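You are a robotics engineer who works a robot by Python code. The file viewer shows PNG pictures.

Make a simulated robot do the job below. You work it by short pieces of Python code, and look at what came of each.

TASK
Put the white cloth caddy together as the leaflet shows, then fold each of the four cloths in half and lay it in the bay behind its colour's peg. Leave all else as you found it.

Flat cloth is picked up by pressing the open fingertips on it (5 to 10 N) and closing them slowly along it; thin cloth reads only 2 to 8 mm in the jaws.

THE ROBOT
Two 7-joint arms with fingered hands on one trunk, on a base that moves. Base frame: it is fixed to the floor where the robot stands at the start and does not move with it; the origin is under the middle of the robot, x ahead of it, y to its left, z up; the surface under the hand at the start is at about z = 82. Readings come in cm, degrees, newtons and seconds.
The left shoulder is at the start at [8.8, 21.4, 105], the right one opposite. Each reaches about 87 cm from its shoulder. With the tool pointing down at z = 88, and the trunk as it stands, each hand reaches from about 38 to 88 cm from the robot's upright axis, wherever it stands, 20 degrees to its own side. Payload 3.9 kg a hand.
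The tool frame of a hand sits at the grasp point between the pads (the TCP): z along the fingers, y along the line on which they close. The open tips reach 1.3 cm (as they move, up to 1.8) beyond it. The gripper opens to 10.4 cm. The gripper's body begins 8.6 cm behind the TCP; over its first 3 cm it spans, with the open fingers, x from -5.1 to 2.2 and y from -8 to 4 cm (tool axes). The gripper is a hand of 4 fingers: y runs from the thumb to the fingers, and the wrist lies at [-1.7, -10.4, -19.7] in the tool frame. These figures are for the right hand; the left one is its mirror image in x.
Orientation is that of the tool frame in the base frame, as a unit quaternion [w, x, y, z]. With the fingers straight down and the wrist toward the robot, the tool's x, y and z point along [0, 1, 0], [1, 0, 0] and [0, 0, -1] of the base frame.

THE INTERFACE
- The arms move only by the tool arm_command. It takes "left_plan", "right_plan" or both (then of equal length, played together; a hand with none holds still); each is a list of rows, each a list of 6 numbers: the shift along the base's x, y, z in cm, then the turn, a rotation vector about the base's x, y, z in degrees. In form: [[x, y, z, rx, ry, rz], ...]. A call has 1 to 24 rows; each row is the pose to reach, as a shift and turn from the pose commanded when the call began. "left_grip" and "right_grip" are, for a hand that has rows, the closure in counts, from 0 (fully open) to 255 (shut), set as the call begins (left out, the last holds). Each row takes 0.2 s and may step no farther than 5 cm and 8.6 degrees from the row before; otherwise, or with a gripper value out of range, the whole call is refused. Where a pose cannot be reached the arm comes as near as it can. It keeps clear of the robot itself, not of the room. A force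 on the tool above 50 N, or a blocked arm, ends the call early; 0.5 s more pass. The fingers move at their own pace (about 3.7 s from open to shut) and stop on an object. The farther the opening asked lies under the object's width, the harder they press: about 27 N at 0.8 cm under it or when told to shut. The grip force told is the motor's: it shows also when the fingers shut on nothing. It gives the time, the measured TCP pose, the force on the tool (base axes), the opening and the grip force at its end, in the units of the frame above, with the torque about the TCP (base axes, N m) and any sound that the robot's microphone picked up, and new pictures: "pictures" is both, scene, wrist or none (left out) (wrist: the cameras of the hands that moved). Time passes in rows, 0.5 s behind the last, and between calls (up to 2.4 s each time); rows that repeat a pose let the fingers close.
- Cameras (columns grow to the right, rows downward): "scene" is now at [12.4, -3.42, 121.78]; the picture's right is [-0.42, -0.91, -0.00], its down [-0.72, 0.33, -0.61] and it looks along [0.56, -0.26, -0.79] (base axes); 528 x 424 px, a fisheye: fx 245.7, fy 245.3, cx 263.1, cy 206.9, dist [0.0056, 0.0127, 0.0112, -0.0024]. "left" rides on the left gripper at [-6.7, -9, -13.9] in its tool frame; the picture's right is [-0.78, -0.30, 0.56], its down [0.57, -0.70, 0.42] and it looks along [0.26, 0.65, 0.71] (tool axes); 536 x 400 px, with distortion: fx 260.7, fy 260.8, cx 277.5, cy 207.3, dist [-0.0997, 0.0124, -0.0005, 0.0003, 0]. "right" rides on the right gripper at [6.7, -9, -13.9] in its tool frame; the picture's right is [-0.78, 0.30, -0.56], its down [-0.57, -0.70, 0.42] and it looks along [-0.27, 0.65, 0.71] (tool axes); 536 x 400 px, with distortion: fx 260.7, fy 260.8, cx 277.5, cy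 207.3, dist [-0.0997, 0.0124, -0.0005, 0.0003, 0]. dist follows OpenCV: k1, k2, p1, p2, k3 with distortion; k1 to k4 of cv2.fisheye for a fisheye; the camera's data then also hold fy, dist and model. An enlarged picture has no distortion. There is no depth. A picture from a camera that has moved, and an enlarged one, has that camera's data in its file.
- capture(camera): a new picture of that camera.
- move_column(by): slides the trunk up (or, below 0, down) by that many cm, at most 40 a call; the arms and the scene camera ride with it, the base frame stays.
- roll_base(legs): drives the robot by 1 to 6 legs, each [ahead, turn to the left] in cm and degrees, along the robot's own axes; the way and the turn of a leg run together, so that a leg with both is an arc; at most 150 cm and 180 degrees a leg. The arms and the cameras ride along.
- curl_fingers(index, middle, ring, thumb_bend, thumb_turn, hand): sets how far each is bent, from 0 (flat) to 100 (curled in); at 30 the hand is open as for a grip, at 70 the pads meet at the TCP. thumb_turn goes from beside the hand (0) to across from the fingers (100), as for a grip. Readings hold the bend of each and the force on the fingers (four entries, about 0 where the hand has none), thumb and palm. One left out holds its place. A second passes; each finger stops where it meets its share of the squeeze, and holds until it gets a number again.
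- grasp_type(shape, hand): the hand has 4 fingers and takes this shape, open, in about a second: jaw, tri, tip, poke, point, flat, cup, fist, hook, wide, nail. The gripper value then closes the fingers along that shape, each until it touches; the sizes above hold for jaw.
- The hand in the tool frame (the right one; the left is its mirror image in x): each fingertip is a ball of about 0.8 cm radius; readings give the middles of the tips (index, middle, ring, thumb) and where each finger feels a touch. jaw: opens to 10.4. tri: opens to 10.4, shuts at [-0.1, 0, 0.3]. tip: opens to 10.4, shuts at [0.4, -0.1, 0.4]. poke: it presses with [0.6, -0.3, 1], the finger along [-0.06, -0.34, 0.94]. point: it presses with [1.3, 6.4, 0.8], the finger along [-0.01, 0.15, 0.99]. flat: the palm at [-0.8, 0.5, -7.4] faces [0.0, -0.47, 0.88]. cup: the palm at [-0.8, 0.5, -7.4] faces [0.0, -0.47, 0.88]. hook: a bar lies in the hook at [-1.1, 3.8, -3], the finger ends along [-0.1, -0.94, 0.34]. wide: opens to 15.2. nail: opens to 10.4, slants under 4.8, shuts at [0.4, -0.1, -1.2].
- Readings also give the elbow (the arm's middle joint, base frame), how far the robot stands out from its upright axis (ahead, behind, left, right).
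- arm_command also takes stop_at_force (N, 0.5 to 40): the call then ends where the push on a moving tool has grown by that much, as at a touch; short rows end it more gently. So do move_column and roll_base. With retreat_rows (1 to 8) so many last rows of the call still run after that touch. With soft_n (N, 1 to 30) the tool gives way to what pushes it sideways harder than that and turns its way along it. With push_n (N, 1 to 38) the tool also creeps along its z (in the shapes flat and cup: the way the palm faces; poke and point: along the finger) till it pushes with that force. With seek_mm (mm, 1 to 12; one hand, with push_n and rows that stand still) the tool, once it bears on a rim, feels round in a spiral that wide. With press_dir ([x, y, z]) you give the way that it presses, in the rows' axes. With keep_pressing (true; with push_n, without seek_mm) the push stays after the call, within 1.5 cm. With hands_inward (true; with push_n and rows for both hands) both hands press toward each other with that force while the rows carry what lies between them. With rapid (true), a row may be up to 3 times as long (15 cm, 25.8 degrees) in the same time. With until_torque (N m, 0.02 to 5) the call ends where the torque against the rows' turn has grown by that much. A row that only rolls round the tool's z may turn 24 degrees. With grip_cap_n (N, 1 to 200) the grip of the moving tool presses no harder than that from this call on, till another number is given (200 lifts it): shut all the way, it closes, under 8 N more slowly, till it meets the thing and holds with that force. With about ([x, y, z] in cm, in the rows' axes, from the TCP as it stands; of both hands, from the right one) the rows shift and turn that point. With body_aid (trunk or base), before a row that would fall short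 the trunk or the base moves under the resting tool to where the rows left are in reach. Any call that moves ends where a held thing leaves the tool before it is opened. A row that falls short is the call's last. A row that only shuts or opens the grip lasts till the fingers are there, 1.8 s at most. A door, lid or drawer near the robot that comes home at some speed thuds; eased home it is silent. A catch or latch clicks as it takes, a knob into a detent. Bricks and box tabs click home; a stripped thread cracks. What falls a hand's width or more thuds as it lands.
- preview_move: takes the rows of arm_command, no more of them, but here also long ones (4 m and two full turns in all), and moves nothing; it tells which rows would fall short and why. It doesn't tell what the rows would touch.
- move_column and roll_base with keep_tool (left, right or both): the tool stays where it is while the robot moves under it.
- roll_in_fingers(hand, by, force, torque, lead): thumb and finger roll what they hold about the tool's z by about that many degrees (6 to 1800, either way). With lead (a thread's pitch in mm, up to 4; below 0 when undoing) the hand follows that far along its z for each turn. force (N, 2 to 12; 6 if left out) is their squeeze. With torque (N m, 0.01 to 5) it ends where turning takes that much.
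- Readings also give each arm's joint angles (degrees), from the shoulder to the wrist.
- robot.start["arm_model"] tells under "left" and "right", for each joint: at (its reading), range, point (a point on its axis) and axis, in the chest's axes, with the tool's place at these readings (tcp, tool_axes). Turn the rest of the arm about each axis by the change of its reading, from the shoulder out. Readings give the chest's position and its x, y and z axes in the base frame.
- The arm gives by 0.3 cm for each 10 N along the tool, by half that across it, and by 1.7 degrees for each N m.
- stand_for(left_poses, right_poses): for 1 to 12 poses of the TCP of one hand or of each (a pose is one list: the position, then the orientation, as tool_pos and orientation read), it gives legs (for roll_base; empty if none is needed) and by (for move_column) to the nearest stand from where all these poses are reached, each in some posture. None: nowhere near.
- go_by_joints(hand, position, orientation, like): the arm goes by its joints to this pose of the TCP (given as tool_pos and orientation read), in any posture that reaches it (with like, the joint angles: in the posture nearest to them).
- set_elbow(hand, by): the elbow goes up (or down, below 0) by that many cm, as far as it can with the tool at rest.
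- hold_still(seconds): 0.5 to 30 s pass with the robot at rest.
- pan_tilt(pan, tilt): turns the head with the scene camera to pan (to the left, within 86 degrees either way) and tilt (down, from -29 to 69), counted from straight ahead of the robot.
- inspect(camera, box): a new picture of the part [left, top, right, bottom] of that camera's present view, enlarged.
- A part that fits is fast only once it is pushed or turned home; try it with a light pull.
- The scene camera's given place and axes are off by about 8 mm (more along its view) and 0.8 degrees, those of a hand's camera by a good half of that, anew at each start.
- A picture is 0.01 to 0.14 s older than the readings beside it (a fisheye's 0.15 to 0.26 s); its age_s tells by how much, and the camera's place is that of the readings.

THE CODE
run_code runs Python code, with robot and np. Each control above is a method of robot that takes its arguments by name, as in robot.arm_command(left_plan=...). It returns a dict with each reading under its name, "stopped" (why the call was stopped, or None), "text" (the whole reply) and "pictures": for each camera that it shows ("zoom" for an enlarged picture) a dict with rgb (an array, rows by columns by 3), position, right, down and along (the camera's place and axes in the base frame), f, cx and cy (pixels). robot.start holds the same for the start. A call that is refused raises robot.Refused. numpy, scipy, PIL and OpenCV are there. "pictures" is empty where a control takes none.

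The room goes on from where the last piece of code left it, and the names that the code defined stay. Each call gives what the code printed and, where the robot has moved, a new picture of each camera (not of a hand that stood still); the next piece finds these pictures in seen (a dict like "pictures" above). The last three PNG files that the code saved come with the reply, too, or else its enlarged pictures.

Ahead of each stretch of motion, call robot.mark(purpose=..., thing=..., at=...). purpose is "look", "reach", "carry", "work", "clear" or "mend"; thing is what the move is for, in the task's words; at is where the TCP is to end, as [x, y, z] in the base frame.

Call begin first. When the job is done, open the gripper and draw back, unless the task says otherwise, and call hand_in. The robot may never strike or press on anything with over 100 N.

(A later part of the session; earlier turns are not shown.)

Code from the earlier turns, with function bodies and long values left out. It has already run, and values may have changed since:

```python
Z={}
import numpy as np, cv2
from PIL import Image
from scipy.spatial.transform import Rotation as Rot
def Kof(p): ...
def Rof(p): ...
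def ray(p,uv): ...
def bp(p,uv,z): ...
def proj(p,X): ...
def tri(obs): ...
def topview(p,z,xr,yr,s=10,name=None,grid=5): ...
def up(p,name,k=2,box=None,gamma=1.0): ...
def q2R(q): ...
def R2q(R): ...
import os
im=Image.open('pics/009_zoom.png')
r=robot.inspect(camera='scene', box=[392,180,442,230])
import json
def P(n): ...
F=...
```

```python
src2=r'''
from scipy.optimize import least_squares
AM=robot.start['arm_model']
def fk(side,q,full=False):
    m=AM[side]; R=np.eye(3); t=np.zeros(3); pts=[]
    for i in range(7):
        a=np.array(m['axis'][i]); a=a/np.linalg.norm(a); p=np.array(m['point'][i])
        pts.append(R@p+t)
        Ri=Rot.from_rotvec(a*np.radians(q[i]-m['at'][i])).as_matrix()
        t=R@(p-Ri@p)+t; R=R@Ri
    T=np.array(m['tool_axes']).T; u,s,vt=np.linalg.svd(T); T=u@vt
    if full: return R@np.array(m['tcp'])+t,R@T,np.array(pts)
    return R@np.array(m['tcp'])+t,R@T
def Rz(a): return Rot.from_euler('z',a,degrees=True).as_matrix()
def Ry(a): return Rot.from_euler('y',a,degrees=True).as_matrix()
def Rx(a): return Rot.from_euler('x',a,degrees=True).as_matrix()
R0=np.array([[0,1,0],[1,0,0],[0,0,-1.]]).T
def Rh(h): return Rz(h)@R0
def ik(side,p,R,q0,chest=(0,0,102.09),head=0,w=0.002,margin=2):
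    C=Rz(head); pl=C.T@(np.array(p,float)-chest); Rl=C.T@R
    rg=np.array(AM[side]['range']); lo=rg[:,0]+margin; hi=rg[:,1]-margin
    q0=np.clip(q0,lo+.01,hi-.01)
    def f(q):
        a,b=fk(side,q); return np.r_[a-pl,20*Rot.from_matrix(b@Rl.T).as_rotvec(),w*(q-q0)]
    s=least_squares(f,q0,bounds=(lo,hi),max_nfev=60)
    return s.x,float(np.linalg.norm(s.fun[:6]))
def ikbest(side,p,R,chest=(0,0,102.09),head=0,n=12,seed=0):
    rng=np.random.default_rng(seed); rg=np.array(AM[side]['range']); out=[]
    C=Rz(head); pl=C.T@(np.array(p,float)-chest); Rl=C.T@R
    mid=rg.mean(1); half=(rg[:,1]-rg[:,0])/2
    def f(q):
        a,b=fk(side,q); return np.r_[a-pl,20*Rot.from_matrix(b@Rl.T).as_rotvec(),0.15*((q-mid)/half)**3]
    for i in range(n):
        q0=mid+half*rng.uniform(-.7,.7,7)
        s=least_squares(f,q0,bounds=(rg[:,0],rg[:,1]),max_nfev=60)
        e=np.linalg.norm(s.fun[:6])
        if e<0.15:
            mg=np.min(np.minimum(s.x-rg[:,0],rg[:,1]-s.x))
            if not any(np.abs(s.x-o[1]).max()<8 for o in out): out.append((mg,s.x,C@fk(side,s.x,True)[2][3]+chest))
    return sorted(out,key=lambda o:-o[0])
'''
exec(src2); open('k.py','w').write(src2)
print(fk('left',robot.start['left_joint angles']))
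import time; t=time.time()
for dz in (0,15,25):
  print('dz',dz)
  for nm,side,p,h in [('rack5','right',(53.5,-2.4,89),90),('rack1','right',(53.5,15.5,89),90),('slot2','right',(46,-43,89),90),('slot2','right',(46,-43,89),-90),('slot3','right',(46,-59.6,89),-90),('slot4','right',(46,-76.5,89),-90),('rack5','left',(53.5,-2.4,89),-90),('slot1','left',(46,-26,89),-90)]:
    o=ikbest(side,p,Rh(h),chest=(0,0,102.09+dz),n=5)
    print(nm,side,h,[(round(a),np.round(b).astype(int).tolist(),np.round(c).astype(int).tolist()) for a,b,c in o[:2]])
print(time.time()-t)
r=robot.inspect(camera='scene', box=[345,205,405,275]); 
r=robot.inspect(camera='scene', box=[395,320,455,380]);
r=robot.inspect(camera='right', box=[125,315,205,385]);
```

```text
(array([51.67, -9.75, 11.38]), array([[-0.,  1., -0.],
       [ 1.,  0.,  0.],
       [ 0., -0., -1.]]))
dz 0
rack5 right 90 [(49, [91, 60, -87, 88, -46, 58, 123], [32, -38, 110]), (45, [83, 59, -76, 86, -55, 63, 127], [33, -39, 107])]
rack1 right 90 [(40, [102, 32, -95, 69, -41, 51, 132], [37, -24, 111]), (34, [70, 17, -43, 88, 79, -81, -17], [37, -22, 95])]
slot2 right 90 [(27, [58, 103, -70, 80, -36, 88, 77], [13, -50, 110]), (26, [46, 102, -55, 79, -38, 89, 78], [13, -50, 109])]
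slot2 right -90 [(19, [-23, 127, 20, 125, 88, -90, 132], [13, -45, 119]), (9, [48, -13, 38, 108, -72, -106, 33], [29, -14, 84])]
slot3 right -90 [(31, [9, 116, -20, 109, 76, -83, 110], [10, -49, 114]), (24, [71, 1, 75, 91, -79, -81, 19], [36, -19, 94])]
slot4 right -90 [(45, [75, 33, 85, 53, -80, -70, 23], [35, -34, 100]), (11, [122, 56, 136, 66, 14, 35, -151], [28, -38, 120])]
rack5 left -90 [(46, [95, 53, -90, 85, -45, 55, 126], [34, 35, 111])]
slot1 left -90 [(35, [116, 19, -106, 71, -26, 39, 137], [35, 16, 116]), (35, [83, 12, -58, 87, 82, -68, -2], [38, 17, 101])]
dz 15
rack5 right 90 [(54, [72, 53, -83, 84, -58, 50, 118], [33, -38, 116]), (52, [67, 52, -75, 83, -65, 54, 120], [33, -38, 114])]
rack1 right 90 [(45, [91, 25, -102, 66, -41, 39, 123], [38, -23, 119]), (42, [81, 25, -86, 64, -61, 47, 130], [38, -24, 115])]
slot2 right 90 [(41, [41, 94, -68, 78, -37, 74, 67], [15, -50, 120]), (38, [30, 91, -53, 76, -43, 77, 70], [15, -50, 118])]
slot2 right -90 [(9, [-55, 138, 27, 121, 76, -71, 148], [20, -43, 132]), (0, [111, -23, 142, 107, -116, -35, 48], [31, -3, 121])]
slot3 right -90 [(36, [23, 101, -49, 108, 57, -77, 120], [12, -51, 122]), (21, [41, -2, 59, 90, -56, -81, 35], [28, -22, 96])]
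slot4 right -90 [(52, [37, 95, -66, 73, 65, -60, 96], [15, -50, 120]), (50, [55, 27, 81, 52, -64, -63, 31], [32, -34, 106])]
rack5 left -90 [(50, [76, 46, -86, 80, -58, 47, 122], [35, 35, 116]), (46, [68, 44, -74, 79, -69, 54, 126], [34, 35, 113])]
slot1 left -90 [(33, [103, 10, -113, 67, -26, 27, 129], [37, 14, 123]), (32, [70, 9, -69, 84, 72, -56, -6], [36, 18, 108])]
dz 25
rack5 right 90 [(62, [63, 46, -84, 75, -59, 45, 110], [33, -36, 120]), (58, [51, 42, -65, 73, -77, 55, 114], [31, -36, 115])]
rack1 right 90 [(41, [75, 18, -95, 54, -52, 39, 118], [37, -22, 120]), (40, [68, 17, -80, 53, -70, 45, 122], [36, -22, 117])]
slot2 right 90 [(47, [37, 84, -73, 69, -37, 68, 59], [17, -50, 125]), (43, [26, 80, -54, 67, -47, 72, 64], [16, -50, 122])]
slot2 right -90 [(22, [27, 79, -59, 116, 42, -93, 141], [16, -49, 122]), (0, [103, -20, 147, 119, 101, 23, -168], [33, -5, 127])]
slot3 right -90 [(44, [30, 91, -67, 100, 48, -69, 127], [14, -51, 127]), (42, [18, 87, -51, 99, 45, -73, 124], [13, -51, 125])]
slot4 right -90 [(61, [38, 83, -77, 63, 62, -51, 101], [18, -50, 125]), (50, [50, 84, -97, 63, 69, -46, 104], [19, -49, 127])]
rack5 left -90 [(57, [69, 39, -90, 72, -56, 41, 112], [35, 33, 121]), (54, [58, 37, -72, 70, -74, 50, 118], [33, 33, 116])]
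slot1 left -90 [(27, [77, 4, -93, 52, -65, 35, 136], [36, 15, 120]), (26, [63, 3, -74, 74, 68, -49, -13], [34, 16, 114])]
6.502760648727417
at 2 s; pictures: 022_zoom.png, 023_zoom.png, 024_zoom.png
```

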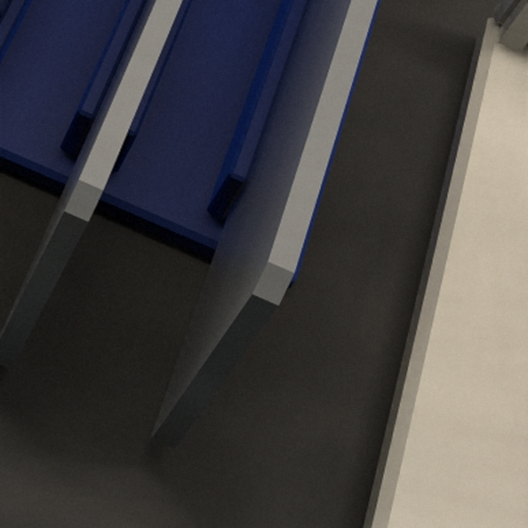

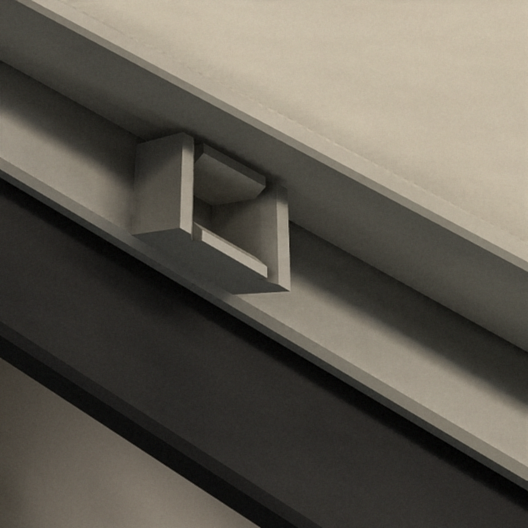

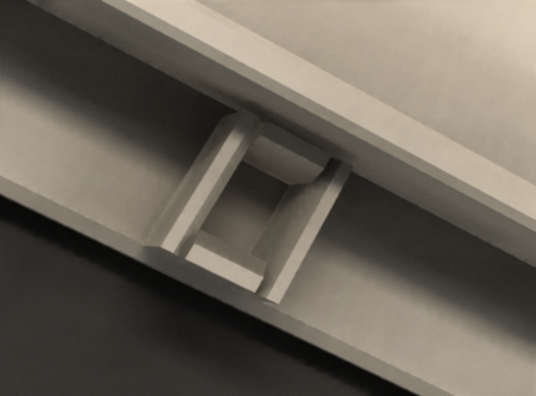

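```python
for dz in (10,20):
  print('dz',dz)
  for nm,side,p,R in [('pegY','right',(78.6,-15.1,86.5),Rh(0)),('pegR','right',(79,-1.2,86.5),Rh(0)),('pegRt','right',(79,-1.2,86.5),Ry(-15)@Rh(0)),('pegB','left',(78.9,-8.2,86.5),Ry(-15)@Rh(0)),('pegG','left',(79,6,86.5),Rh(0)),
      ('so0','left',(29,-17.5,88),Rh(-90)),('so1','left',(29,-34,88),Rh(-90)),('so0','right',(29,-17.5,88),Rh(90)),('so1','right',(29,-34,88),Rh(0)),('so2','right',(29,-51,88),Rh(0)),('so3','right',(29,-68,88),Rh(0)),('so2','right',(29,-51,88),Rh(-90)),('so3','right',(29,-68,88),Rh(-90))]:
    o=ikbest(side,p,R,chest=(0,0,102.09+dz),n=6)
    print(nm,side,[(round(a),np.round(b).astype(int).tolist(),np.round(c).astype(int).tolist()) for a,b,c in o[:2]])
r=robot.preview_move(left_plan=[[1.8,7.4,-15,0,0,-90]]); print(r['text'])
r=robot.preview_move(right_plan=[[19,48,-5,0,0,90],[19,48,-17,0,0,90],[19,48,-5,0,0,90],[20,10,-5,0,0,0],[12,-26,-5,0,0,-90],[12,-26,-17,0,0,-90]]); print(r['text'])
```

```text
dz 10
pegY right [(61, [77, 39, -80, 63, 62, -51, 51], [36, -31, 110]), (16, [82, 37, -85, 39, -94, 46, -156], [37, -29, 113])]
pegR right [(38, [80, 15, -75, 42, 56, -55, 53], [38, -19, 109]), (12, [87, 11, -82, 14, -97, 49, -155], [37, -16, 111])]
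pegRt right [(47, [72, 24, -76, 61, 29, -52, 74], [37, -25, 106]), (44, [67, 21, -66, 60, 23, -54, 68], [36, -24, 103])]
pegB left [(29, [79, 6, -81, 41, 34, -50, 75], [36, 15, 107]), (17, [90, 4, -92, 19, -113, 40, -127], [36, 12, 111])]
pegG left [(47, [78, 24, -75, 52, 56, -55, 53], [38, 24, 109]), (19, [86, 23, -86, 27, -96, 48, -153], [38, 22, 112])]
so0 left [(26, [128, 25, -121, 117, -24, 1, 142], [33, 18, 131]), (16, [122, 28, -117, 128, 33, -12, 81], [34, 20, 130])]
so1 left [(21, [131, -2, -115, 85, -4, 10, 139], [29, 5, 128]), (19, [140, -4, -115, 96, 63, 3, 79], [26, 3, 130])]
so0 right [(9, [-21, 90, 4, 135, -67, 57, 116], [6, -51, 112]), (3, [20, 117, -46, 141, -44, 38, 97], [9, -49, 124])]
so1 right []
so2 right [(24, [114, 35, 123, 118, -75, -81, -130], [34, -29, 127]), (24, [-34, 30, 59, 118, -108, 85, 148], [-8, -38, 92])]
so3 right [(34, [-32, 52, 57, 78, -95, 78, 129], [-5, -46, 99]), (24, [96, 55, 123, 79, -75, -86, -115], [30, -40, 121])]
so2 right [(14, [115, -4, 133, 130, -82, -30, -15], [35, -10, 122]), (9, [141, 30, 138, 131, -51, -2, -77], [28, -23, 137])]
so3 right [(33, [65, 10, 96, 103, -61, -67, -8], [35, -25, 101]), (18, [144, 63, 129, 102, -40, 6, -114], [20, -39, 136])]
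dz 20
pegY right [(49, [71, 31, -86, 51, 59, -40, 53], [36, -28, 116]), (12, [76, -11, 86, 26, -69, -41, -1], [35, -13, 114])]
pegR right []
pegRt right [(36, [63, 13, -72, 43, 17, -42, 75], [35, -21, 110]), (27, [81, 14, -96, 29, -122, 31, -119], [37, -19, 118])]
pegB left []
pegG left [(32, [72, 13, -78, 34, 54, -44, 50], [36, 19, 114]), (8, [72, -5, -2, 10, -7, -43, 29], [35, 13, 115])]
so0 left [(31, [121, 11, -116, 104, -118, 5, -122], [34, 12, 136]), (25, [102, 21, -119, 119, 20, -19, 80], [38, 20, 129])]
so1 left [(19, [77, -4, -91, 89, 54, -44, 29], [34, 11, 114]), (12, [116, -11, -119, 74, -26, 8, 151], [31, 4, 129])]
so0 right [(17, [-14, 75, -16, 127, -85, 57, 113], [5, -50, 114]), (15, [3, 93, -38, 129, -71, 41, 108], [10, -51, 122])]
so1 right [(4, [-45, 4, 32, 140, -133, 71, 151], [-13, -24, 100]), (1, [24, 128, -94, 143, -46, -25, 137], [5, -47, 137])]
so2 right [(31, [-33, 19, 51, 113, -117, 76, 137], [-8, -33, 99]), (19, [85, 22, 128, 114, -48, -94, -126], [37, -27, 121])]
so3 right [(34, [-32, 49, 46, 73, -92, 66, 121], [-5, -45, 107]), (27, [0, 120, -77, 95, 53, 33, 48], [8, -49, 134])]
so2 right [(6, [103, -2, 141, 124, -60, -27, -27], [37, -13, 126])]
so3 right [(26, [22, 121, -83, 115, 45, -42, 135], [7, -49, 135]), (26, [47, 3, 92, 99, -48, -64, 3], [30, -24, 103])]
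left hand would fall short: row 1 (row 1: joint 7 at its end (1 is at the shoulder); short by 6.9 cm and 37.0 degrees; another posture of the arm reaches the last pose; with body_aid the robot looks for a place from which the rows are in reach)
left fingertips at the last pose, as now bent (base frame): [[52.3, -8.3, 98.2], [54.6, -8.3, 98.1], [57.0, -8.3, 98.5], [53.5, 3.6, 98.4]]
right hand would fall short: row 1, 2, 3, 4 (row 1: the arm would meet the other arm; short by 6.8 cm and 12.0 degrees; another posture of the arm reaches the last pose; with body_aid the robot looks for a place from which the rows are in reach)
right fingertips at the last pose, as now bent (base frame): [[47.5, -82.2, 88.6], [45.2, -82.3, 88.5], [42.8, -82.2, 88.9], [46.3, -70.3, 88.7]]
at 2 s; pictures: scene
```

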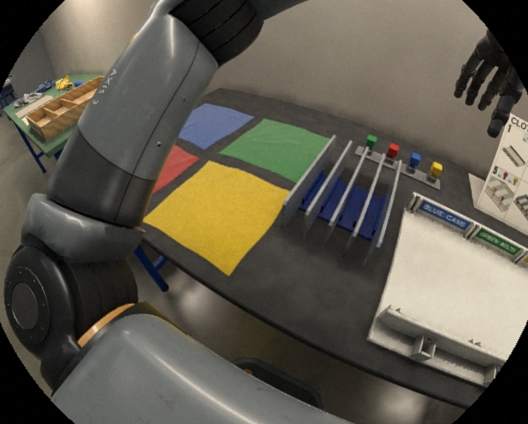

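```python
r=robot.inspect(camera='scene', box=[365,290,425,350]); 
r=robot.inspect(camera='right', box=[80,260,150,312]);
r=robot.inspect(camera='right', box=[190,120,260,172]);
```

```text
at 2 s; pictures: 028_zoom.png, 029_zoom.png, 030_zoom.png
```

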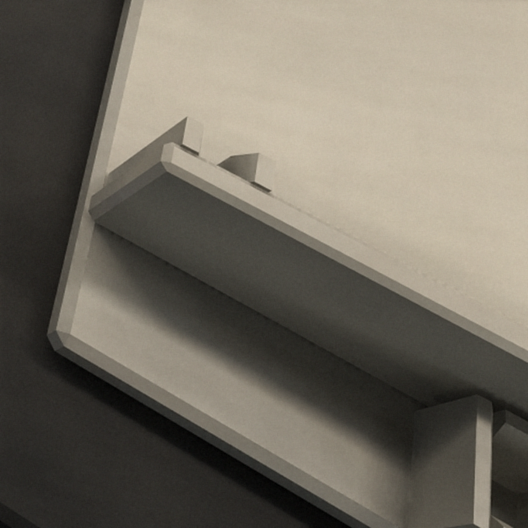

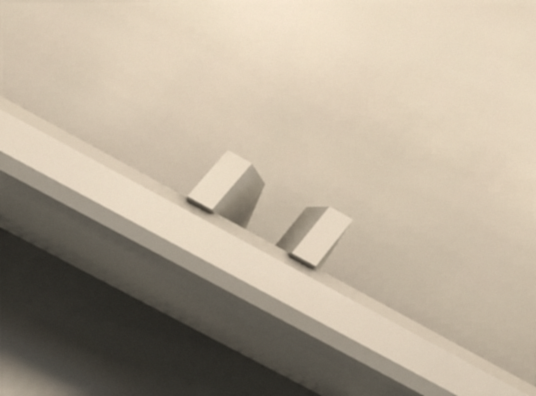

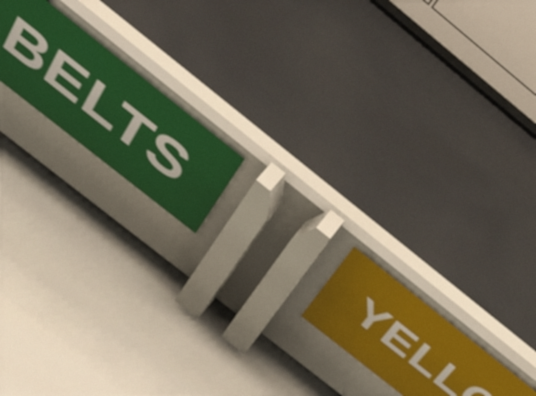

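```python
r=robot.inspect(camera='scene', box=[455,335,515,395]); 
r=robot.inspect(camera='left', box=[235,150,365,250]);
r=robot.inspect(camera='scene', box=[400,140,455,195]);
```

```text
at 2 s; pictures: 031_zoom.png, 032_zoom.png, 033_zoom.png
```

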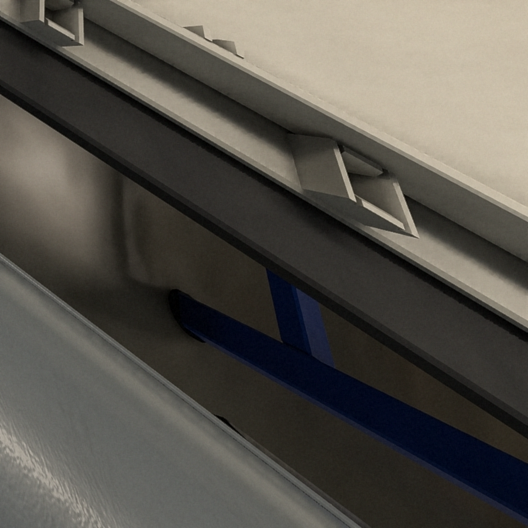

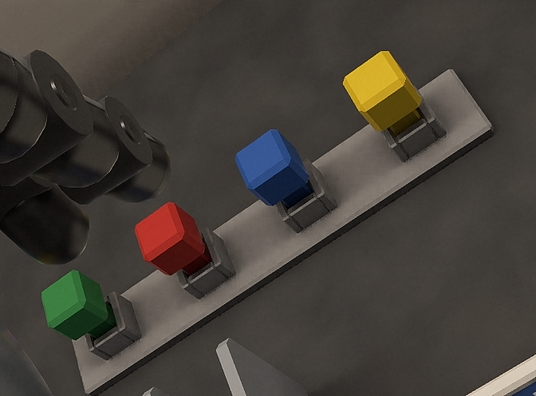

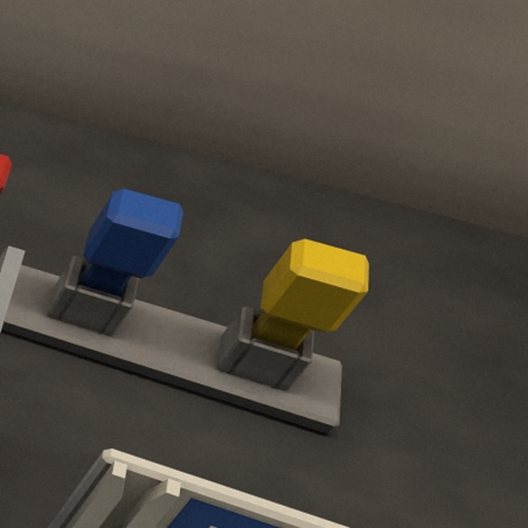

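```python
CAM={9:'scene',10:'scene',11:'scene',12:'scene',13:'scene',16:'scene',21:'scene',22:'scene',23:'scene',28:'scene',31:'scene',33:'scene',17:'left',19:'left',20:'left',32:'left',18:'right',24:'right',29:'right',30:'right'}
PC={n:P(n) for n in CAM}
def corr(p,e):
    R=Rof(p); q=dict(p); q['position']=np.array(p['position'])+R@e[:3]
    R2=R@Rot.from_rotvec(np.radians(e[3:6])).as_matrix(); q['right'],q['down'],q['along']=R2.T; return q
obs=[]
def add(key,l):
    for n,uv in l: obs.append((key,n,np.array(uv,float)))
add(('b',0,1),F['s0A']);add(('b',0,-1),F['s0B']);add(('b',1,1),F['s1A']);add(('b',1,-1),F['s1B'])
add(('b',2,1),[(30,(271,178))]);add(('b',2,-1),[(30,(330,223))])
add(('b',3,1),[(13,(56,64))]);add(('b',3,-1),[(13,(68,61))])
add(('f',0,1),[(28,(192,136)),(12,(74,276))]);add(('f',0,-1),[(28,(263,171)),(12,(113,263))])
add(('f',1,1),[(29,(220,181)),(12,(454,139))]);add(('f',1,-1),[(29,(322,235)),(12,(489,127))])
add(('pan',4,1),F['p5far']+[(32,(224,341))]);add(('pan',3,1),F['p4far']);add(('pan',0,1),F['p1far'])
add(('pan',4,-1),[(9,(430,337)),(16,(327,400)),(22,(281,267))]);add(('pan',3,-1),[(9,(353,361)),(16,(244,365)),(22,(90,186))])
add(('pan',2,-1),F['p3near']);add(('pan',1,-1),F['p2near']);add(('pan',0,-1),F['p1near'])
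add(('peg',0),[(32,(70,299)),(10,(111,277)),(16,(309,74))]);add(('peg',1),[(32,(166,233)),(10,(220,257))])
add(('peg',2),[(32,(267,161)),(10,(323,236)),(33,(146,205)),(18,(419,38))]);add(('peg',3),[(32,(377,82)),(10,(419,217)),(33,(332,256)),(18,(495,106))])
names=['cx','cy','cpsi','cp','cz','cd','cL','rx','ry','rpsi','rp','rz','rL','gx','gy','gpsi','gp','gz']
g0=np.array([46,-9,-1,16.8,87.7,.86,14.2,53.5,15.5,-1,4.5,91,14,79,6,-1,7,87.7])
def pt(key,g):
    G=dict(zip(names,g))
    if key[0] in 'bf':
        l=np.array([G['cL']*(1 if key[0]=='b' else -1),-G['cp']*key[1]+G['cd']*key[2],0]); return np.array([G['cx'],G['cy'],G['cz']])+Rz(G['cpsi'])@l
    if key[0]=='pan':
        l=np.array([G['rL']*key[2],-G['rp']*key[1],0]); return np.array([G['rx'],G['ry'],G['rz']])+Rz(G['rpsi'])@l
    l=np.array([0,-G['gp']*key[1],0]); return np.array([G['gx'],G['gy'],G['gz']])+Rz(G['gpsi'])@l
sig={'scene':np.array([.4,.4,.6,.5,.5,.5]),'left':np.array([.35,.35,.4,.35,.35,.35]),'right':np.array([.35,.35,.4,.35,.35,.35])}
def res(x,show=False):
    E={c:x[6*i:6*i+6] for i,c in enumerate(sig)}; g=x[18:]
    cc={n:corr(PC[n],E[CAM[n]]) for n in CAM}; out=[]
    for key,n,uv in obs:
        X=pt(key,g); e=(proj(cc[n],X)[0]-uv)/cc[n]['f']*np.linalg.norm(X-cc[n]['position'])
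        if show: print(key,n,e)
        out+=list(e/(0.06 if key[0]!='pan' else 0.12))
    return np.r_[out,np.concatenate([E[c]/sig[c] for c in sig])]
s=least_squares(res,np.r_[np.zeros(18),g0],loss='soft_l1')
res(s.x,True)
C=np.linalg.inv(s.jac.T@s.jac); sd=np.sqrt(np.diag(C))
print(s.x[:18].reshape(3,6)); 
for n,v,e in zip(names,s.x[18:],sd[18:]): print(n,round(v,2),round(e,2))
E0={c:s.x[6*i:6*i+6] for i,c in enumerate(sig)}; G0=s.x[18:]
```

```text
('b', 0, 1) 19 [0.   0.01]
('b', 0, 1) 21 [-0.    0.01]
('b', 0, 1) 11 [-0.    0.01]
('b', 0, 1) 18 [-0.  0.]
('b', 0, -1) 19 [0.   0.01]
('b', 0, -1) 21 [-0.    0.01]
('b', 0, -1) 11 [-0.  0.]
('b', 0, -1) 18 [-0.  0.]
('b', 1, 1) 20 [ 0. -0.]
('b', 1, 1) 11 [-0.  0.]
('b', 1, 1) 18 [0.01 0.01]
('b', 1, -1) 20 [ 0. -0.]
('b', 1, -1) 11 [-0.  0.]
('b', 1, -1) 18 [0.01 0.01]
('b', 2, 1) 30 [0.02 0.01]
('b', 2, -1) 30 [0.02 0.01]
('b', 3, 1) 13 [-0.01 -0.01]
('b', 3, -1) 13 [-0.01 -0.01]
('f', 0, 1) 28 [ 0.01 -0.  ]
('f', 0, 1) 12 [ 0. -0.]
('f', 0, -1) 28 [ 0.01 -0.  ]
('f', 0, -1) 12 [ 0. -0.]
('f', 1, 1) 29 [-0.02 -0.01]
('f', 1, 1) 12 [ 0.   -0.01]
('f', 1, -1) 29 [-0.02 -0.01]
('f', 1, -1) 12 [ 0.   -0.01]
('pan', 4, 1) 9 [-0.  0.]
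('pan', 4, 1) 16 [0. 0.]
('pan', 4, 1) 17 [-0. -0.]
('pan', 4, 1) 32 [-0. -0.]
('pan', 3, 1) 9 [-0.  0.]
('pan', 3, 1) 16 [0. 0.]
('pan', 3, 1) 17 [-0. -0.]
('pan', 0, 1) 9 [-0.  0.]
('pan', 0, 1) 16 [0. 0.]
('pan', 4, -1) 9 [-0.  0.]
('pan', 4, -1) 16 [0. 0.]
('pan', 4, -1) 22 [0. 0.]
('pan', 3, -1) 9 [-0.  0.]
('pan', 3, -1) 16 [0. 0.]
('pan', 3, -1) 22 [0. 0.]
('pan', 2, -1) 9 [-0.  0.]
('pan', 2, -1) 16 [0. 0.]
('pan', 1, -1) 9 [-0.  0.]
('pan', 1, -1) 16 [0. 0.]
('pan', 0, -1) 9 [-0.  0.]
('pan', 0, -1) 16 [0. 0.]
('peg', 0) 32 [-0.  0.]
('peg', 0) 10 [-0. -0.]
('peg', 0) 16 [0. 0.]
('peg', 1) 32 [-0.  0.]
('peg', 1) 10 [-0.  0.]
('peg', 2) 32 [-0.  0.]
('peg', 2) 10 [-0.  0.]
('peg', 2) 33 [0.   0.01]
('peg', 2) 18 [ 0. -0.]
('peg', 3) 32 [0. 0.]
('peg', 3) 10 [-0.  0.]
('peg', 3) 33 [-0.    0.01]
('peg', 3) 18 [ 0. -0.]
[[ -0.38   5.83  -6.01  -0.    -0.    -0.  ]
 [  0.43  38.11 -16.62  -0.     0.     0.  ]
 [-38.44 -12.43 -26.93  -0.     0.     0.  ]]
cx 5.11 0.11
cy 0.37 0.12
cpsi 6.11 13.01
cp 0.04 0.05
cz 122.89 1.39
cd 0.0 0.01
cL 0.03 0.04
rx 5.13 0.16
ry 0.44 0.14
rpsi -1.95 35.75
rp 0.01 0.02
rz 122.89 1.39
rL 0.03 0.05
gx 5.18 0.2
gy 0.41 0.12
gpsi -5.86 77.78
gp 0.02 0.02
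gz 122.89 1.39
at 2 s; pictures: none, as the robot has not moved
```

```python
W=[np.linalg.norm(pt(key,g0)-PC[n]['position'])/PC[n]['f'] for key,n,uv in obs]
def res(x,show=False):
    E={c:x[6*i:6*i+6] for i,c in enumerate(sig)}; g=x[18:]
    cc={n:corr(PC[n],E[CAM[n]]) for n in CAM}; out=[]
    for (key,n,uv),w in zip(obs,W):
        X=pt(key,g); e=(proj(cc[n],X)[0]-uv)*w
        if show and np.abs(e).max()>0.1: print(key,n,e)
        out+=list(e/(0.06 if key[0]!='pan' else 0.12))
    return np.r_[out,np.concatenate([E[c]/sig[c] for c in sig])]
s=least_squares(res,np.r_[np.zeros(18),g0])
res(s.x,True)
C=np.linalg.inv(s.jac.T@s.jac); sd=np.sqrt(np.diag(C))
print(s.x[:18].reshape(3,6)); 
for n,v,e in zip(names,s.x[18:],sd[18:]): print(n,round(v,2),round(e,2))
E0={c:s.x[6*i:6*i+6] for i,c in enumerate(sig)}; G0=s.x[18:]
```

```text
('b', 0, 1) 19 [0.36 0.45]
('b', 0, 1) 21 [ 0.76 -0.86]
('b', 0, 1) 11 [-0.19 -0.78]
('b', 0, 1) 18 [-1.89  0.24]
('b', 0, -1) 19 [0.19 0.45]
('b', 0, -1) 21 [ 0.42 -0.97]
('b', 0, -1) 11 [-0.44 -0.7 ]
('b', 0, -1) 18 [-0.99  0.61]
('b', 1, 1) 20 [-0.24 -0.27]
('b', 1, 1) 11 [-0.51 -0.25]
('b', 1, 1) 18 [3.58 2.53]
('b', 1, -1) 20 [-0.67 -0.12]
('b', 1, -1) 11 [-0.7  -0.18]
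('b', 1, -1) 18 [3.42 2.08]
('b', 2, 1) 30 [1.8  0.04]
('b', 2, -1) 30 [ 1.34 -0.34]
('b', 3, 1) 13 [-1.11  0.56]
('b', 3, -1) 13 [-1.28  0.67]
('f', 0, 1) 28 [0.25 1.09]
('f', 0, 1) 12 [-0.08  0.42]
('f', 0, -1) 28 [0.13 1.12]
('f', 0, -1) 12 [-0.06  0.41]
('f', 1, 1) 29 [-1.79 -2.  ]
('f', 1, 1) 12 [0.74 0.55]
('f', 1, -1) 29 [-1.53 -2.66]
('f', 1, -1) 12 [0.61 0.61]
('pan', 4, 1) 9 [ 0.28 -0.23]
('pan', 4, 1) 16 [-0.46 -0.37]
('pan', 4, 1) 17 [-0.01  0.23]
('pan', 4, 1) 32 [0.04 0.3 ]
('pan', 3, 1) 9 [ 0.31 -0.35]
('pan', 3, 1) 16 [-0.34 -0.16]
('pan', 3, 1) 17 [-0.14  0.46]
('pan', 0, 1) 9 [ 0.63 -0.53]
('pan', 0, 1) 16 [-0.35  0.23]
('pan', 4, -1) 9 [ 0.46 -0.23]
('pan', 4, -1) 16 [0.01 0.2 ]
('pan', 4, -1) 22 [-0.05  0.2 ]
('pan', 3, -1) 9 [ 0.32 -0.27]
('pan', 3, -1) 16 [-0.19  0.15]
('pan', 3, -1) 22 [-0.22  0.18]
('pan', 2, -1) 9 [ 0.16 -0.47]
('pan', 2, -1) 16 [-0.21 -0.08]
('pan', 1, -1) 9 [ 0.14 -0.38]
('pan', 1, -1) 16 [-0.35  0.02]
('pan', 0, -1) 9 [-0.31 -0.36]
('pan', 0, -1) 16 [-0.6  0.2]
('peg', 0) 32 [ 0.33 -0.24]
('peg', 0) 10 [ 0.98 -0.19]
('peg', 0) 16 [-1.37 -0.36]
('peg', 1) 32 [ 0.32 -0.46]
('peg', 1) 10 [ 1.13 -0.27]
('peg', 2) 32 [ 0.15 -0.41]
('peg', 2) 10 [ 1.22 -0.17]
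('peg', 2) 33 [-0.71 -0.47]
('peg', 2) 18 [-1.59 -1.13]
('peg', 3) 32 [-0.4  -0.08]
('peg', 3) 10 [ 1.39 -0.13]
('peg', 3) 33 [-0.48 -0.7 ]
('peg', 3) 18 [0.51 0.8 ]
[[ -0.22  -4.06  -0.51   3.05  -3.47  -4.92]
 [ -5.89  -1.27   9.01  16.69  -4.23  -6.96]
 [-12.31 -16.1   -1.59  -8.48  21.57   4.97]]
cx 68.27 0.41
cy -7.92 0.22
cpsi 3.62 0.19
cp 25.17 0.17
cz 77.36 0.42
cd 1.13 0.01
cL 23.53 0.16
rx 85.79 0.61
ry 33.38 0.38
rpsi 4.91 0.21
rp 7.65 0.06
rz 75.15 0.48
rL 25.11 0.21
gx 162.17 1.26
gy 27.99 0.58
gpsi 6.13 0.3
gp 15.8 0.13
gz 56.91 0.61
at 2 s; pictures: none, as the robot has not moved
```

```python
obs=[((k[0],2,k[2]) if n==29 else k,n,uv) for k,n,uv in obs]
W=[np.linalg.norm(pt(key,g0)-PC[n]['position'])/PC[n]['f'] for key,n,uv in obs]
s=least_squares(res,np.r_[np.zeros(18),g0])
res(s.x,True)
C=np.linalg.inv(s.jac.T@s.jac); sd=np.sqrt(np.diag(C))
print(s.x[:18].reshape(3,6)); 
for n,v,e in zip(names,s.x[18:],sd[18:]): print(n,round(v,2),round(e,2))
E0={c:s.x[6*i:6*i+6] for i,c in enumerate(sig)}; G0=s.x[18:]
```

```text
('b', 0, 1) 19 [ 0.13 -0.04]
('b', 1, -1) 18 [ 0.03 -0.11]
('f', 0, -1) 12 [ 0.11 -0.09]
('f', 1, 1) 12 [ 0.13 -0.04]
('f', 1, -1) 12 [ 0.12 -0.06]
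('pan', 4, 1) 16 [-0.07 -0.11]
('pan', 4, -1) 16 [-0.03  0.11]
('pan', 4, -1) 22 [-0.09  0.11]
('pan', 2, -1) 9 [-0.03 -0.15]
('pan', 2, -1) 16 [ 0.1  -0.18]
('pan', 1, -1) 9 [ 0.12 -0.06]
('pan', 1, -1) 16 [ 0.1 -0.1]
('pan', 0, -1) 9 [-0.1  -0.05]
('peg', 0) 16 [ 0.13 -0.04]
('peg', 2) 10 [-0.13  0.06]
('peg', 2) 33 [0.15 0.19]
('peg', 3) 33 [-0.01  0.15]
('peg', 3) 18 [0.12 0.  ]
[[-0.28 -0.09  0.17  0.52  0.17 -0.66]
 [ 0.59  0.04 -0.32  0.86 -1.03 -0.5 ]
 [ 0.19  0.55 -0.47  0.87  0.88  0.  ]]
cx 46.53 0.26
cy -8.75 0.15
cpsi -1.14 0.19
cp 17.05 0.1
cz 87.82 0.34
cd 0.86 0.01
cL 14.54 0.09
rx 55.87 0.33
ry 16.18 0.21
rpsi -1.08 0.21
rp 4.62 0.03
rz 89.91 0.35
rL 14.36 0.1
gx 80.18 0.48
gy 6.3 0.26
gpsi -0.79 0.27
gp 7.06 0.05
gz 87.82 0.35
at 2 s; pictures: none, as the robot has not moved
```

```python
ch=(0,0,114.09)
for nm,p in [('rack5 hi',(55.4,-2.3,99)),('rack5',(55.4,-2.3,88)),('rack1',(55.8,16,88)),('s0hi',(46.5,-8.8,96)),('s0',(46.5,-8.8,88)),('s1hi',(46.2,-25.8,96)),('s1',(46.2,-25.8,88))]:
    o=ikbest('left',p,Rh(-91),chest=ch,n=16)
    print(nm,[(round(a),np.round(b).astype(int).tolist(),np.round(c).astype(int).tolist()) for a,b,c in o[:5]])
```

```text
rack5 hi [(49, [91, 50, -88, 79, -47, 57, 123], [35, 34, 121]), (46, [85, 49, -78, 78, -55, 61, 126], [35, 34, 118]), (40, [67, 41, -47, 98, 96, -75, -26], [35, 34, 110]), (5, [137, 26, -142, 81, -153, -49, -87], [30, 18, 137])]
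rack5 [(53, [77, 45, -84, 76, -56, 51, 119], [35, 34, 114]), (46, [57, 38, -51, 96, 87, -69, -32], [33, 34, 104]), (44, [57, 35, -49, 73, -88, 71, 126], [33, 32, 104]), (5, [125, 21, -142, 78, -150, -41, -96], [34, 17, 131])]
rack1 [(53, [66, 66, -77, 80, -51, 62, 101], [28, 43, 113]), (49, [59, 64, -66, 79, -58, 66, 104], [28, 43, 111]), (45, [53, 61, -55, 78, -66, 70, 106], [28, 43, 108]), (37, [43, 55, -35, 99, 98, -78, -50], [26, 42, 104]), (8, [114, -14, 139, 77, -76, -95, -130], [33, 6, 121])]
s0hi [(39, [101, 48, -101, 96, -44, 39, 133], [35, 32, 125]), (34, [95, 48, -92, 95, -54, 43, 138], [35, 33, 122]), (30, [89, 47, -84, 94, -61, 48, 142], [36, 33, 119]), (30, [69, 42, -58, 114, 89, -64, -9], [35, 34, 110]), (10, [144, 22, -137, 96, -145, -35, -88], [27, 15, 139])]
s0 [(40, [92, 44, -101, 93, -51, 34, 132], [36, 31, 120]), (32, [61, 39, -63, 112, 80, -60, -13], [34, 34, 106]), (28, [67, 40, -68, 90, -83, 55, 144], [35, 33, 108]), (10, [134, 18, -137, 93, -141, -29, -97], [31, 14, 135])]
s1hi [(37, [111, 17, -106, 70, -30, 36, 135], [36, 16, 125]), (36, [81, 13, -64, 87, 82, -62, -4], [37, 18, 111]), (17, [143, -2, -130, 68, -147, -37, -67], [26, 4, 133])]
s1 [(35, [102, 12, -108, 67, -33, 31, 133], [37, 15, 120]), (35, [98, 13, -103, 65, -43, 34, 137], [37, 16, 118]), (33, [72, 10, -68, 85, 74, -58, -7], [36, 18, 106]), (30, [94, 13, -96, 64, -54, 38, 142], [38, 16, 116]), (16, [134, -7, -131, 66, -147, -31, -72], [28, 3, 129])]
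at 2 s; pictures: none, as the robot has not moved
```

```python
def st(r,side=None):
    for sd_ in ([side] if side else ['left','right']):
        print(sd_,'pos',r[sd_+'_tool_pos'],'q',r[sd_+'_orientation'],'F',r[sd_+'_contact_force'],'T',r[sd_+'_ft_torque'],'gap',r[sd_+'_finger_gap'],'gf',r[sd_+'_finger_force'],'j',r[sd_+'_joint angles'],'elb',r[sd_+'_elbow'])
    extra={k:v for k,v in r.items() if k not in robot.start and k not in ('pictures',)}
    print('t',r.get('time_s'),'stopped',r['stopped'],'chest',r.get('chest position'),'base',r.get('robot x, y, heading'),extra)
robot.mark(purpose='reach',thing='first end wall',at=[55.4,-2.3,100])
r=robot.move_column(by=12,keep_tool='both'); st(r); last=r
q0=np.array(r['left_joint angles']); ch=np.array(r['chest position'])
q1,e=ik('left',(55.4,-2.3,100),Rh(-91),np.array([67,41,-47,98,96,-75,-26.]),chest=ch); print(q1,e)
for t in np.linspace(0,1,11):
    a,b=fk('left',q0+(q1-q0)*t); print(a+ch,b[:,2])
```

```text
left pos [51.73, -9.76, 113.39] q [-0.001, 0.705, 0.709, 0.0] F [0.1, -0.3, 0.1] T [0.04, 0.01, 0.02] gap 10.36 gf 0.0 j [109.1, 36.8, -68.3, 85.8, -102.9, 91.3, -108.0] elb [35.2, 25.3, 128.6]
right pos [34.28, -50.32, 105.79] q [0.0, 0.707, 0.707, 0.003] F [0.0, 0.1, 0.1] T [-0.01, 0.01, -0.01] gap 10.36 gf 0.0 j [-41.8, 61.3, 68.3, 132.4, 88.6, -84.4, 8.0] elb [-6.09, -47.71, 107.01]
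t 4.0 stopped None chest [0.01, -0.01, 114.13] base [0.44, 0.08, -0.0] {}
[ 68.02  41.43 -46.49  97.95  96.5  -76.14 -26.04] 2.2987539171622966e-05
[ 51.68  -9.72 113.44] [-0.  0. -1.]
[ 44.7  -17.7  114.59] [-0.32 -0.4  -0.86]
[ 39.45 -23.22 121.44] [-0.56 -0.7  -0.45]
[ 39.1  -25.13 131.32] [-0.56 -0.82  0.11]
[ 44.63 -23.39 139.95] [-0.26 -0.77  0.58]
[ 54.32 -19.12 143.35] [ 0.23 -0.59  0.77]
[ 64.44 -14.   139.68] [ 0.71 -0.38  0.59]
[ 71.    -9.53 129.96] [ 0.97 -0.21  0.12]
[ 71.39  -6.44 117.55] [ 0.89 -0.12 -0.44]
[ 65.46  -4.39 106.53] [ 0.52 -0.07 -0.85]
[ 55.4  -2.3 100. ] [ 0. -0. -1.]
at 4 s; pictures: scene
```

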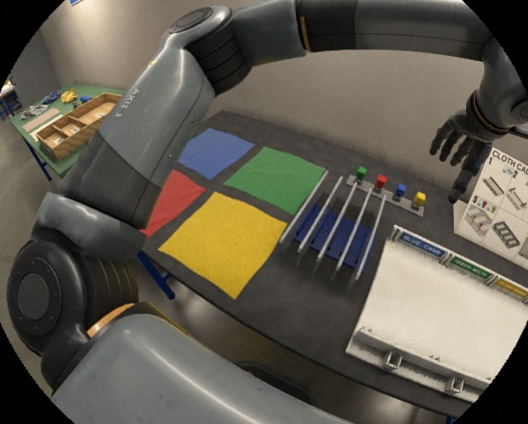

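```python
robot.mark(purpose='reach',thing='first end wall',at=[55.4,-2.3,100])
try:
    r=robot.go_by_joints(hand='left',position=[55.4,-2.3,100],orientation=R2q(Rh(-91.1)),like=[float(v) for v in q1]); st(r); last=r; print(r['text'][-300:])
except robot.Refused as e: print('refused',e)
```

```text
left pos [55.4, -2.29, 100.0] q [0.002, 1.0, -0.01, -0.003] F [-0.1, -0.2, 0.1] T [0.04, -0.02, 0.0] gap 10.39 gf 0.0 j [67.3, 40.7, -45.3, 97.7, 96.1, -77.2, -26.3] elb [34.99, 33.59, 109.89]
right pos [34.3, -50.31, 105.85] q [0.0, 0.707, 0.707, 0.003] F [0.0, 0.2, 0.0] T [-0.03, 0.0, -0.02] gap 10.36 gf 0.0 j [-41.7, 61.6, 68.5, 132.2, 88.8, -84.5, 8.0] elb [-5.99, -47.7, 107.0]
t 8.9 stopped None chest [0.01, -0.0, 114.05] base [0.44, 0.08, -0.0] {}

right_elbow: [-5.99, -47.7, 107.0]
trunk travel left (down, up): [-59.4, 34.6]
robot x, y, heading: [0.44, 0.08, -0.0]
stands out: [62.0, 24.0, 41.0, 56.0]
chest position: [0.01, -0.0, 114.05]
chest axes: [[1.0, 0.0, -0.0001], [0.0, 1.0, 0.0002], [0.0001, -0.0002, 1.0]]
head pan, tilt: [29.9, 48.1]
at 9 s; pictures: scene, left
```

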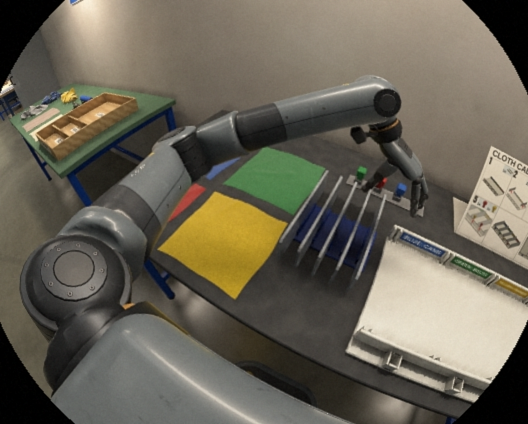

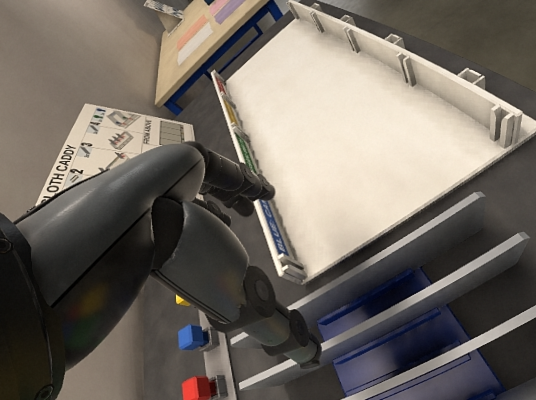

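```python
def zoom(cam,c,w=60):
    H,Wd=(424,528) if cam=='scene' else (400,536)
    h=w if cam=='scene' else w*400/536
    l=int(np.clip(c[0]-w/2,0,Wd-w)); t=int(np.clip(c[1]-h/2,0,H-h))
    r=robot.inspect(camera=cam,box=[l,t,int(l+w),int(t+h)]); p=r['pictures']['zoom']; p['cam']=cam; return p
zoom('left',(495,135),90); zoom('left',(500,220),100); zoom('left',(275,290),110)
```

```text
at 9 s; pictures: 038_zoom.png, 039_zoom.png, 040_zoom.png
```

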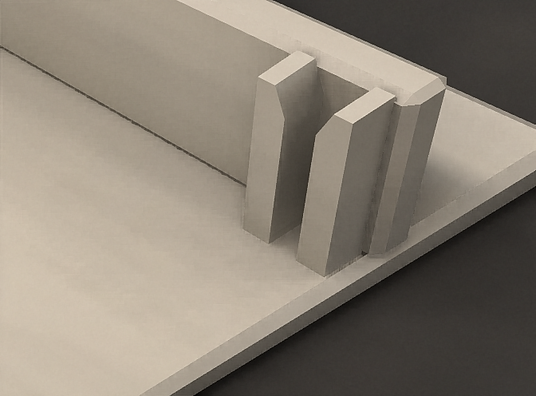

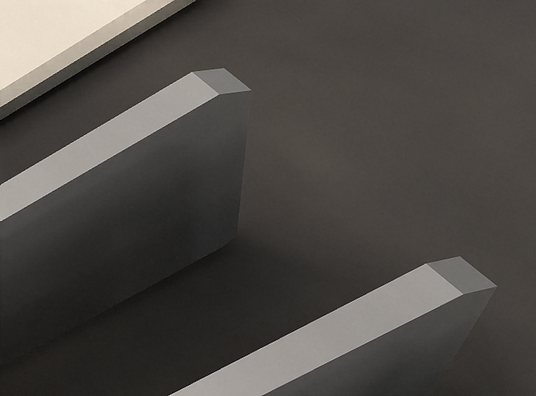

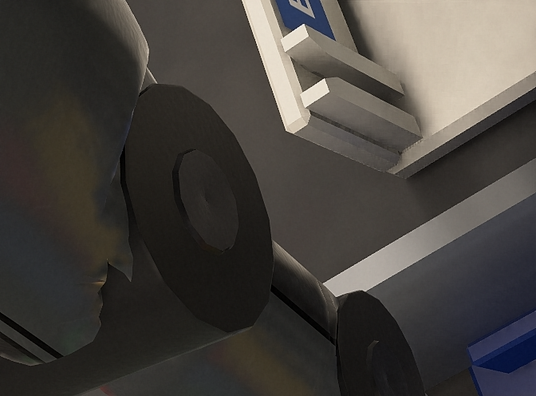

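```python
zoom('left',(385,55),100); zoom('left',(235,350),110); zoom('left',(305,25),70)
```

```text
at 9 s; pictures: 041_zoom.png, 042_zoom.png, 043_zoom.png
```

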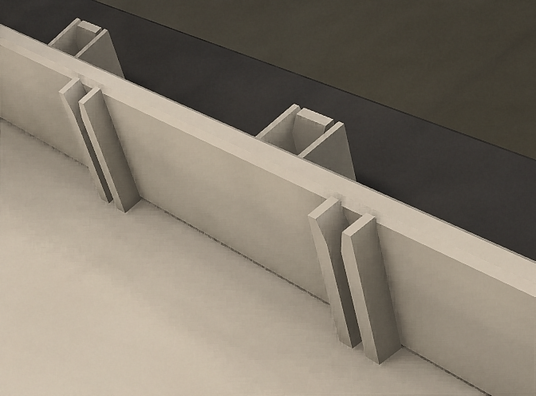

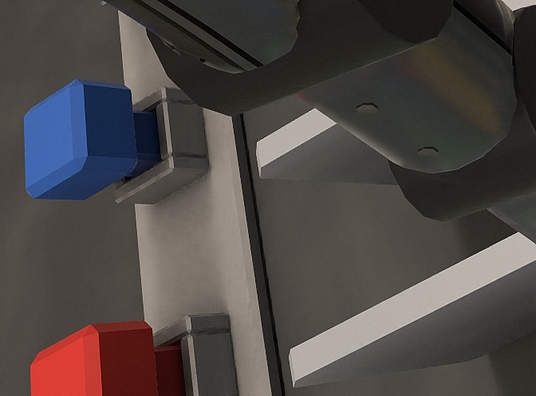

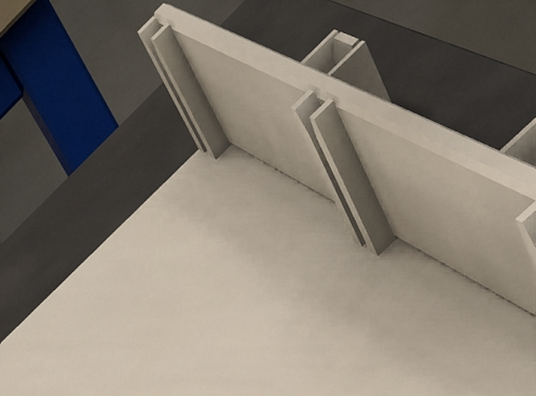

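```python
zoom('scene',(385,215),80); zoom('scene',(365,335),60); zoom('scene',(345,265),60)
```

```text
at 9 s; pictures: 044_zoom.png, 045_zoom.png, 046_zoom.png
```

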